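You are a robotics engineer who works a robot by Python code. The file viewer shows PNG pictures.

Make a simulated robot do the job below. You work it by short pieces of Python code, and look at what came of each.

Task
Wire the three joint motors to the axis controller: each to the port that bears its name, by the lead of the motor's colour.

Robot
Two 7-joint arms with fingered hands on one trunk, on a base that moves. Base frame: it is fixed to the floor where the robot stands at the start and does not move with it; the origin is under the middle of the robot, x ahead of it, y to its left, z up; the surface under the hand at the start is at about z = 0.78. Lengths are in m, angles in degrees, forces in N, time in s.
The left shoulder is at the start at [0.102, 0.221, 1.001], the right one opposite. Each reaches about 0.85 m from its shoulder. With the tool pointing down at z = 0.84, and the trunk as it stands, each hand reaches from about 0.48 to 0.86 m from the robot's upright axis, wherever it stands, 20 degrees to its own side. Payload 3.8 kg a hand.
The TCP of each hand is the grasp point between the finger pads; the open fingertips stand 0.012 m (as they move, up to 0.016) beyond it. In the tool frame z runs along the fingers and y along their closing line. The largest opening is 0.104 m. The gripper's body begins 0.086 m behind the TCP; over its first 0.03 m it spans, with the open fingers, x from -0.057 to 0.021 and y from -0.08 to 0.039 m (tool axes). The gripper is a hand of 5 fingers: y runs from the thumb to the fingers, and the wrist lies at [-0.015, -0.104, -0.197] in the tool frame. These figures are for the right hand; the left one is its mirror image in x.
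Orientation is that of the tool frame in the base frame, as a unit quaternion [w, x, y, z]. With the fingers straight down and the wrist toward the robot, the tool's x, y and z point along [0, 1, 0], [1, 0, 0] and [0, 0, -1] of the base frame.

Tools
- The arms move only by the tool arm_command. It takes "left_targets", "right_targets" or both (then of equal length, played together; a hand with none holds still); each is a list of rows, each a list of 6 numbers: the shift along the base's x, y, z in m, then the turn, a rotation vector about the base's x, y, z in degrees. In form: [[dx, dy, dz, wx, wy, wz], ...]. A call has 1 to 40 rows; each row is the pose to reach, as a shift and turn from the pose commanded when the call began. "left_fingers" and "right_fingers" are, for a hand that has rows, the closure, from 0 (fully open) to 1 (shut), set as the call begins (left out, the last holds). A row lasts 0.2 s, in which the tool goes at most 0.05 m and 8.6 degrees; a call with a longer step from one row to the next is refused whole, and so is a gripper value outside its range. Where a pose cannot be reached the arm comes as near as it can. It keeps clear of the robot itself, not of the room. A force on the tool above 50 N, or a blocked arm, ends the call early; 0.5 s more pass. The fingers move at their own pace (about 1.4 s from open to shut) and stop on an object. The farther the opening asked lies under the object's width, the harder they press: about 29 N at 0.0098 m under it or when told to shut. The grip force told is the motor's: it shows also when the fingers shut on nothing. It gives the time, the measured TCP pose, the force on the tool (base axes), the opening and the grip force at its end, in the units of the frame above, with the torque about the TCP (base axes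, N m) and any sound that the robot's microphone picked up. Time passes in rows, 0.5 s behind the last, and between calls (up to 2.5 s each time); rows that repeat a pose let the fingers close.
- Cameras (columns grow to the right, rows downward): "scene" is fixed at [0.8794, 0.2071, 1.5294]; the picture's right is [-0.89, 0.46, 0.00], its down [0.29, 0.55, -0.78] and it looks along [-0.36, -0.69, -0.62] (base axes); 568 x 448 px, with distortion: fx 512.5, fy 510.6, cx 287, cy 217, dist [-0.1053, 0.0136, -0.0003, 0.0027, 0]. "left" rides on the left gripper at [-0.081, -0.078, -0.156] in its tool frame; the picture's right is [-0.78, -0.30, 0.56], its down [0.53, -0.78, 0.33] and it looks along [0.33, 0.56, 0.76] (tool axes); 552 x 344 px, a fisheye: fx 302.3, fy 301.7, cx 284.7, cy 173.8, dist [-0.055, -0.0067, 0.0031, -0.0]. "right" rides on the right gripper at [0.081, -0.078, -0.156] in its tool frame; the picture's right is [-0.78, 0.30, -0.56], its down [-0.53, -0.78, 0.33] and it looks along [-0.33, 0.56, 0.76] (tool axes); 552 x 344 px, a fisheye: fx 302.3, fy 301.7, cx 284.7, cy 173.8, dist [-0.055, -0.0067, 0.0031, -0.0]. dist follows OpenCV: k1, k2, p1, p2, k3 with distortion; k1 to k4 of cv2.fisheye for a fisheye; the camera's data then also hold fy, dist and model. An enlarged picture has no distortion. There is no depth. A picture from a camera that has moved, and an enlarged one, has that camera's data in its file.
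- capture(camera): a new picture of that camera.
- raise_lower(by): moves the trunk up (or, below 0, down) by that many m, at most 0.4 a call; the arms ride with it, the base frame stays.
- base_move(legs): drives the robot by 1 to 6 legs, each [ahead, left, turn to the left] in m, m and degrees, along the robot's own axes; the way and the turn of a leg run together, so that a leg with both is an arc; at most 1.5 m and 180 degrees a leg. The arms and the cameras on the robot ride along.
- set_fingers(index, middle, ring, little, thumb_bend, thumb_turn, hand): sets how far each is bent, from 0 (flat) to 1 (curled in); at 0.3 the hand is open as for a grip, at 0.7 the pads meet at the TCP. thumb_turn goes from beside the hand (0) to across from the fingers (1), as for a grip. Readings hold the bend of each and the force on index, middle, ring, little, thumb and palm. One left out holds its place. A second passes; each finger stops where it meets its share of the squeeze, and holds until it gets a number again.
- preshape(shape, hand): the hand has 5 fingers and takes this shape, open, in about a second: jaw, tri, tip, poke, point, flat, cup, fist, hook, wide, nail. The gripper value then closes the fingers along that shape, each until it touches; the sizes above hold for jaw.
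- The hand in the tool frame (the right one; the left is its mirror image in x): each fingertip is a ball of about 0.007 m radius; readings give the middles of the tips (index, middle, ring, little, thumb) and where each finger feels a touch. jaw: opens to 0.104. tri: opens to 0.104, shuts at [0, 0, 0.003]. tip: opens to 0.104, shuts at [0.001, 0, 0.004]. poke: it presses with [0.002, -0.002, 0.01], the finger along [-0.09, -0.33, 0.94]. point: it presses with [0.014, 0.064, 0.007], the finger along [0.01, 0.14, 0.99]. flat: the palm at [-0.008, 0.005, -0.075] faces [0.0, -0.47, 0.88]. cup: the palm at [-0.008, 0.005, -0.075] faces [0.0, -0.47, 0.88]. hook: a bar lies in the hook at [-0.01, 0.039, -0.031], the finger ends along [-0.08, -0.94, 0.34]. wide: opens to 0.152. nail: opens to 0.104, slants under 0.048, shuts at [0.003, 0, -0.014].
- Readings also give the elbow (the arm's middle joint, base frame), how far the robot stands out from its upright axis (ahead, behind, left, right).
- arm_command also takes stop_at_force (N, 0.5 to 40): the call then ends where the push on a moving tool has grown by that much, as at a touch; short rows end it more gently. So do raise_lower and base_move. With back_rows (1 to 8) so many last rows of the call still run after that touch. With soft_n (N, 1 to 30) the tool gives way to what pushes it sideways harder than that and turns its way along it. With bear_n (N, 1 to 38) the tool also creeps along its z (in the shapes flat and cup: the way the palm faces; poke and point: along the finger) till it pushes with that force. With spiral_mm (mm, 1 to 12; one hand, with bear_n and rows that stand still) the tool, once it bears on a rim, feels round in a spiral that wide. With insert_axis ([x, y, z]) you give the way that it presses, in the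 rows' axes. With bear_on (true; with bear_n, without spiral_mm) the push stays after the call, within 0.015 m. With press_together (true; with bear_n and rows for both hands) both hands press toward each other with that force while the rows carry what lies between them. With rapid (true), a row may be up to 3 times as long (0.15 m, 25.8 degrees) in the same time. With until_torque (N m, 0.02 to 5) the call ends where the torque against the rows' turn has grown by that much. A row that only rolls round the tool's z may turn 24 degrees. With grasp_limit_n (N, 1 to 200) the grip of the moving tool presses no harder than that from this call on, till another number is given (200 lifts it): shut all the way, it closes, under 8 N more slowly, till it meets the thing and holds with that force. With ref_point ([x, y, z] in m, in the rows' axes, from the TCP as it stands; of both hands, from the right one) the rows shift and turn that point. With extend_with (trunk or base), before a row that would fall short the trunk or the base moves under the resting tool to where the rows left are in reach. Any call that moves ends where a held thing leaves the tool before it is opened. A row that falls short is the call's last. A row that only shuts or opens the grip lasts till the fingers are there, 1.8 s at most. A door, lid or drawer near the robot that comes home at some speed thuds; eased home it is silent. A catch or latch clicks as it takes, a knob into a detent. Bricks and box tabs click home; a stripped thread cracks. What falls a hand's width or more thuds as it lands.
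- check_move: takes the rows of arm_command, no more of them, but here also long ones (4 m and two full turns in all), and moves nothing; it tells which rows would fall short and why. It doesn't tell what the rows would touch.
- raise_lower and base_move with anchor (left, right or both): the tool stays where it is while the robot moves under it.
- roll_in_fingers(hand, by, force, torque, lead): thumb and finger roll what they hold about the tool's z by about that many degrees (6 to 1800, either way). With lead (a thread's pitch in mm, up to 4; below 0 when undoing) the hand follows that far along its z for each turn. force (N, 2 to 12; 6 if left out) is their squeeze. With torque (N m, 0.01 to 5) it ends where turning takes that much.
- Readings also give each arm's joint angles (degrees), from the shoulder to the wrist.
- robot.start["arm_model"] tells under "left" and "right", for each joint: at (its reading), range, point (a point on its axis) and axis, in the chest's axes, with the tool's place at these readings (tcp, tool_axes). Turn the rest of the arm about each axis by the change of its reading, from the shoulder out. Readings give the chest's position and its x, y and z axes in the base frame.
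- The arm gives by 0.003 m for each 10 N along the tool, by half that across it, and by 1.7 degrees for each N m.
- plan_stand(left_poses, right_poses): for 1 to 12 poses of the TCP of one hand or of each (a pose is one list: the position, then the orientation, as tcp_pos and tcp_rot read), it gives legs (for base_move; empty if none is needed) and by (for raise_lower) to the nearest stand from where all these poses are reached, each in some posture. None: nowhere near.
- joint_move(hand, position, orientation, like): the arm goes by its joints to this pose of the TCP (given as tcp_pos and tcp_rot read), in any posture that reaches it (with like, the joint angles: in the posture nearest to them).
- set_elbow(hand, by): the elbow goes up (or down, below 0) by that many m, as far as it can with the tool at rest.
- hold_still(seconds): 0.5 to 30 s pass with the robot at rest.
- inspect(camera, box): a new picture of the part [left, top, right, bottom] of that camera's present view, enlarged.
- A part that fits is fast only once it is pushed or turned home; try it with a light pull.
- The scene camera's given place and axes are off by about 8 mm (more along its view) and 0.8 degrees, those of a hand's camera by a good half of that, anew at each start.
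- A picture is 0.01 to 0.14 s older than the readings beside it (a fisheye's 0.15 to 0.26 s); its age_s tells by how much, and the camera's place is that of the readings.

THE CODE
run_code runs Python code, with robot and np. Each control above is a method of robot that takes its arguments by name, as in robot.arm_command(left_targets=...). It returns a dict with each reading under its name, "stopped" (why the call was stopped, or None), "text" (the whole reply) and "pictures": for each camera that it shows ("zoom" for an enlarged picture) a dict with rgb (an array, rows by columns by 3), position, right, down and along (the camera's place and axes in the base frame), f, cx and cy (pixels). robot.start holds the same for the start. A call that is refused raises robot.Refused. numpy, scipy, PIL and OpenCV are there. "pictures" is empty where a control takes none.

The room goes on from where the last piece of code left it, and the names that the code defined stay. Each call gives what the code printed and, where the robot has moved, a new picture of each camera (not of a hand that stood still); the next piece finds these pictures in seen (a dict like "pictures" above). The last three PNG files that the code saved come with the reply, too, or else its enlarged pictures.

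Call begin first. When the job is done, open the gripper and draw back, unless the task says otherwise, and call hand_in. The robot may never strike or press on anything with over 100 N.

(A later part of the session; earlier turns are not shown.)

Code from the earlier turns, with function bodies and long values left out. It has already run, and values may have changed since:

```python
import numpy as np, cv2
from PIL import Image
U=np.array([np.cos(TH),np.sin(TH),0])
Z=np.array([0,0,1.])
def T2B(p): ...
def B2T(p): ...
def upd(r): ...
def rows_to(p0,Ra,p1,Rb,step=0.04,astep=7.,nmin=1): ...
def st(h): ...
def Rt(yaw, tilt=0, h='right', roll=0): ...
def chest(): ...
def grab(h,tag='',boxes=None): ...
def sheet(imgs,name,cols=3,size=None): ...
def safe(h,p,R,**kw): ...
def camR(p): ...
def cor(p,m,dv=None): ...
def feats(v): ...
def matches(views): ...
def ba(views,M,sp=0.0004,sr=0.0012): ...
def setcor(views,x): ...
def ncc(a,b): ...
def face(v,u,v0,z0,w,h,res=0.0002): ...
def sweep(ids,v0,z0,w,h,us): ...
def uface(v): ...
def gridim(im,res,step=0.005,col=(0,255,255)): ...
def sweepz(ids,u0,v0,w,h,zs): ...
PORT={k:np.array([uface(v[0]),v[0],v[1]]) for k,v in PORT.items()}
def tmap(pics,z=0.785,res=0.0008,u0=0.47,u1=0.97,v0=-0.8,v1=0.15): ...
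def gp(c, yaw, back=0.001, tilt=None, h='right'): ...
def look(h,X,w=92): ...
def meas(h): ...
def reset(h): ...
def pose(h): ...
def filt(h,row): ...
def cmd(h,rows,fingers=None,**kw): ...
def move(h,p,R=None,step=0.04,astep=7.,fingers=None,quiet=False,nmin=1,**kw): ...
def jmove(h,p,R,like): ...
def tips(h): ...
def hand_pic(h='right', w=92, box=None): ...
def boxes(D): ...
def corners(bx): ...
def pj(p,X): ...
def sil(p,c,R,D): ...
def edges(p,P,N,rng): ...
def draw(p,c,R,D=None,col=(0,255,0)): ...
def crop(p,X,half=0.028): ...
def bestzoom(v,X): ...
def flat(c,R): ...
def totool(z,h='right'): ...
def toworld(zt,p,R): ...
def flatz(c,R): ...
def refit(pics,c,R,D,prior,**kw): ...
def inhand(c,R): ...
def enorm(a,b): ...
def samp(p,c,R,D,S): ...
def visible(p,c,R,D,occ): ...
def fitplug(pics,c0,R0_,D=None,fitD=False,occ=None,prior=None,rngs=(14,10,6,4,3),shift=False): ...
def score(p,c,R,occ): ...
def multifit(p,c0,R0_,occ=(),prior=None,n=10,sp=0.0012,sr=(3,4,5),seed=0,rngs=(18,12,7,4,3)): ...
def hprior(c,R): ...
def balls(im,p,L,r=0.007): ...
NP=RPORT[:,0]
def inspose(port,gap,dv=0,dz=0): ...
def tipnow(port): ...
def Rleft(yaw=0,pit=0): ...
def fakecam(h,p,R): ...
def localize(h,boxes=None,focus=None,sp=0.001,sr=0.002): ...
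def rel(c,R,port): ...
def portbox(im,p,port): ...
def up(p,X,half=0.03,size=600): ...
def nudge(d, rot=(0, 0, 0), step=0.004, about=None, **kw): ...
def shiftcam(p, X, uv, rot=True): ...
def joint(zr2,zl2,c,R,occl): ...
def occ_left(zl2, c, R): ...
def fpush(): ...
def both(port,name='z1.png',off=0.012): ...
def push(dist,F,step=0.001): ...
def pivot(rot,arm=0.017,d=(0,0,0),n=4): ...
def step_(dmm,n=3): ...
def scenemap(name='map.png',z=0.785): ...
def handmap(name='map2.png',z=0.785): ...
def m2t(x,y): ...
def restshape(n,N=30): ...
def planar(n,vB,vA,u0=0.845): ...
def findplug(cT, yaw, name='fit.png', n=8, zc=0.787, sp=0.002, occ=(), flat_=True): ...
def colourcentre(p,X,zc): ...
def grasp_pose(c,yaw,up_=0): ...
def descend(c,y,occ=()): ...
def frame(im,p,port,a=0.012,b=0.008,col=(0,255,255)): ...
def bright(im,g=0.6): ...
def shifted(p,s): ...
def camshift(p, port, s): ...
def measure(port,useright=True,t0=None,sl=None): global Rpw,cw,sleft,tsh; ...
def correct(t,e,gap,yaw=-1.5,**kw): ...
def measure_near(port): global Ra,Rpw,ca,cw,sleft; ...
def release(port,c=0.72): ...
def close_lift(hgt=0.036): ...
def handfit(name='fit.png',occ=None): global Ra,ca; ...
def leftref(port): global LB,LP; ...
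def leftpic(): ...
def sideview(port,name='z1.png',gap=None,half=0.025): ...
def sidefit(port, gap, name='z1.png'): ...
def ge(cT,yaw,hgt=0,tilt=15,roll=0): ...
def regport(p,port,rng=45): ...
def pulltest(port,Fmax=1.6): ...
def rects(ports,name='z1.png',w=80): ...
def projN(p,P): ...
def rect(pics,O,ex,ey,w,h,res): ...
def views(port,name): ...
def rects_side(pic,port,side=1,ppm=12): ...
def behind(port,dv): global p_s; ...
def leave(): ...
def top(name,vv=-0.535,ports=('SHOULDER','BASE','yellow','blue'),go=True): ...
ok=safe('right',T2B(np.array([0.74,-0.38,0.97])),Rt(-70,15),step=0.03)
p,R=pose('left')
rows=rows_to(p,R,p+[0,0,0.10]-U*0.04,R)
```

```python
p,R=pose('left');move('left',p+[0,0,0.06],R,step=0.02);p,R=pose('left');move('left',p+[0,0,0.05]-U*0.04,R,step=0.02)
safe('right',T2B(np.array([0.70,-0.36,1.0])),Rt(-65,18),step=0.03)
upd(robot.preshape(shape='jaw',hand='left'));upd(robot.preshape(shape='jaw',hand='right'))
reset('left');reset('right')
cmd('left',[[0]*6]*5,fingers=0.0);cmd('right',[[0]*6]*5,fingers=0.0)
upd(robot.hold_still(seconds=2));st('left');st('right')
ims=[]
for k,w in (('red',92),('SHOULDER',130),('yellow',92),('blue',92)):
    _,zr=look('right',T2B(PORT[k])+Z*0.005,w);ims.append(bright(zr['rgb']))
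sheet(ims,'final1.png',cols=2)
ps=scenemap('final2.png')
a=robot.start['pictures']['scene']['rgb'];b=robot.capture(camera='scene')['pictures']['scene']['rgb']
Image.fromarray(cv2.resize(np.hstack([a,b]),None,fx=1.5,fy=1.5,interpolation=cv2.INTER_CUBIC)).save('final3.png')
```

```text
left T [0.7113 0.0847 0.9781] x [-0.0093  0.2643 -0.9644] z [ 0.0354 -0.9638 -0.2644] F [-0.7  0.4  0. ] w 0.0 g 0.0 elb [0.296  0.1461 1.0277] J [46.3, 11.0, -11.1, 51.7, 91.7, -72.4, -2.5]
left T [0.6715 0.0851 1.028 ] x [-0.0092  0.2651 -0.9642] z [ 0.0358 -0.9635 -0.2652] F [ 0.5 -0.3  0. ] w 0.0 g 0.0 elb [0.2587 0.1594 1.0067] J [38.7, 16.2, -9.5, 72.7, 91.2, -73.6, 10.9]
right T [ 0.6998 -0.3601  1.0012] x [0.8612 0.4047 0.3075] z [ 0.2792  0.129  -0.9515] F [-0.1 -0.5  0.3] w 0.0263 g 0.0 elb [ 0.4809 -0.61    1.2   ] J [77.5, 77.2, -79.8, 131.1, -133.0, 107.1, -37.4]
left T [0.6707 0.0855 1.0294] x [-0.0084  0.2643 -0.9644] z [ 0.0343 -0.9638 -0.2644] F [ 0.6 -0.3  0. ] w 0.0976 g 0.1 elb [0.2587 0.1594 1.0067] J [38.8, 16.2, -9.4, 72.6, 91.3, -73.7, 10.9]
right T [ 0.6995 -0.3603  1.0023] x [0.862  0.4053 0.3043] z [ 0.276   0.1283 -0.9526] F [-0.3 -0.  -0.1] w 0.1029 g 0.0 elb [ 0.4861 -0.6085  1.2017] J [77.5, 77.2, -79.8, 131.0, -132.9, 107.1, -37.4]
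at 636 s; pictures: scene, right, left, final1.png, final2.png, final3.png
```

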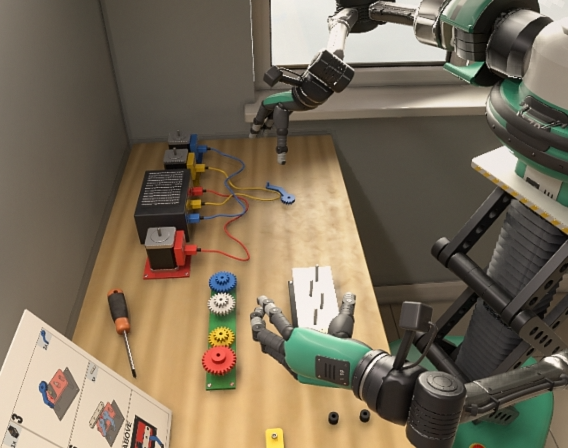

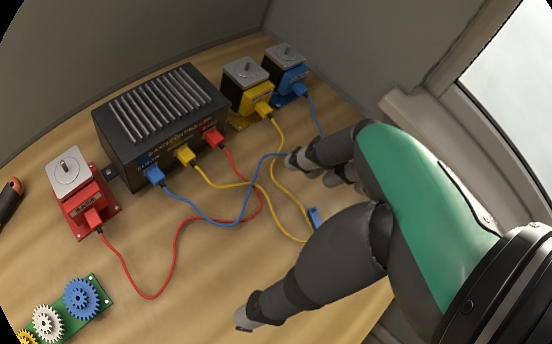

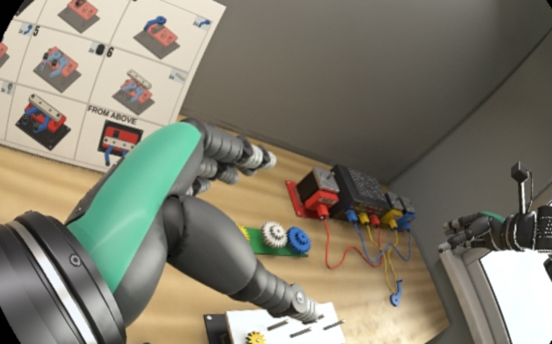

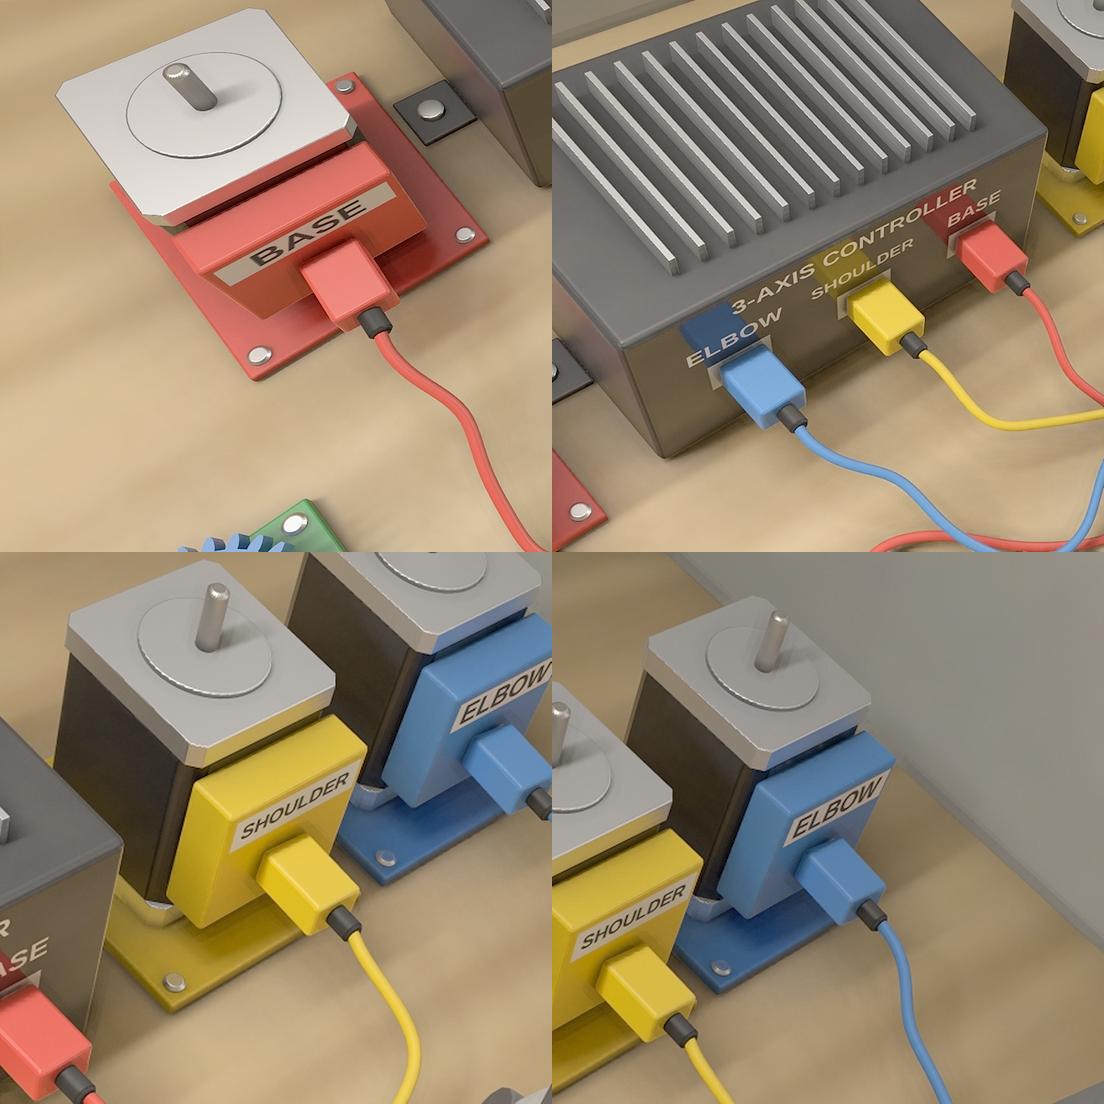

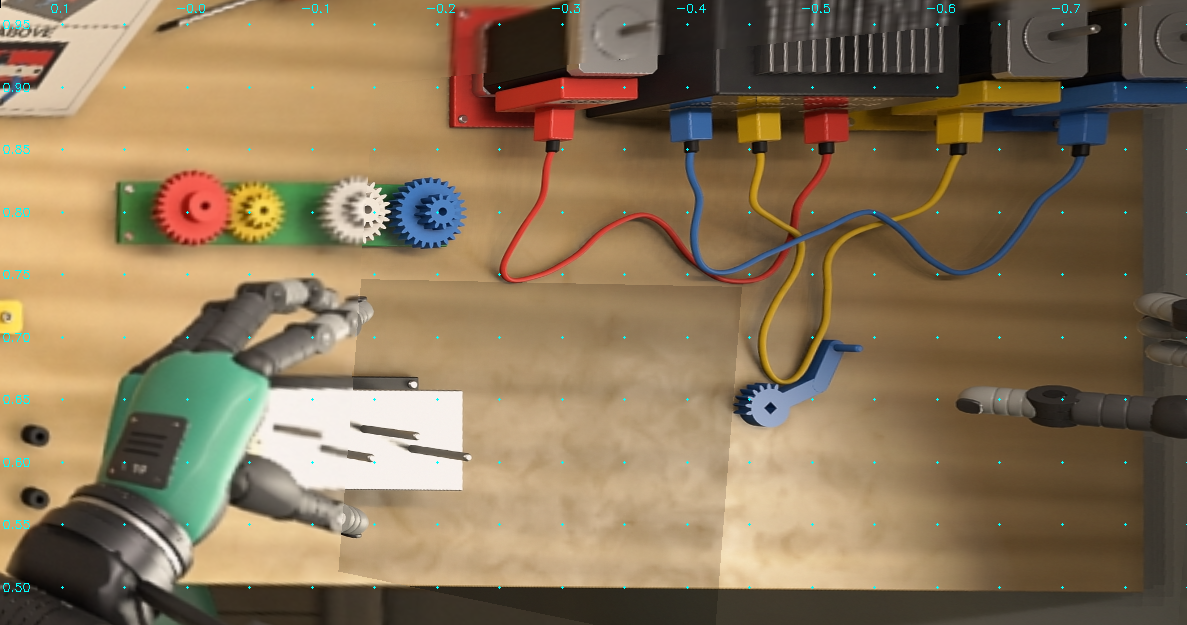

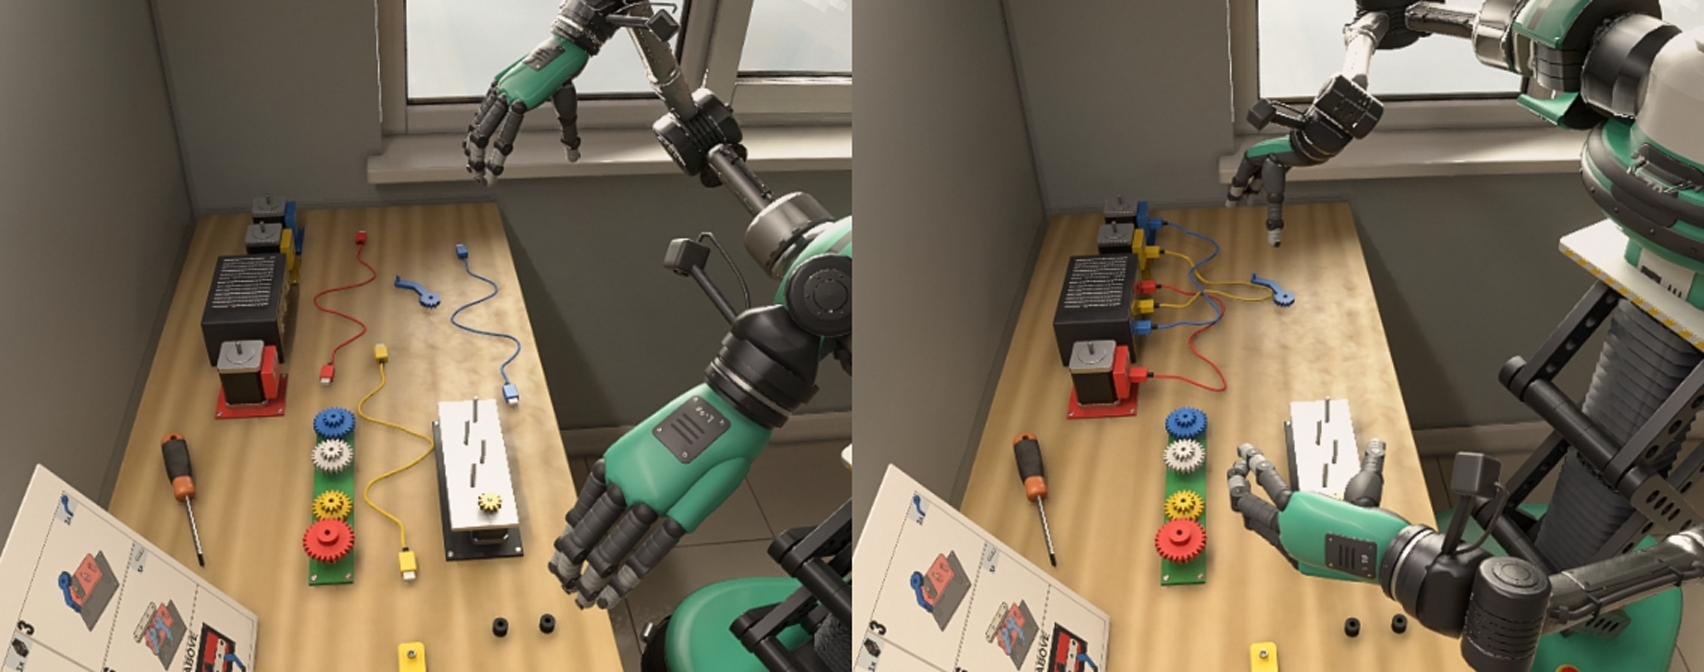

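Request:
hand_in()

```text
Handed in.
```

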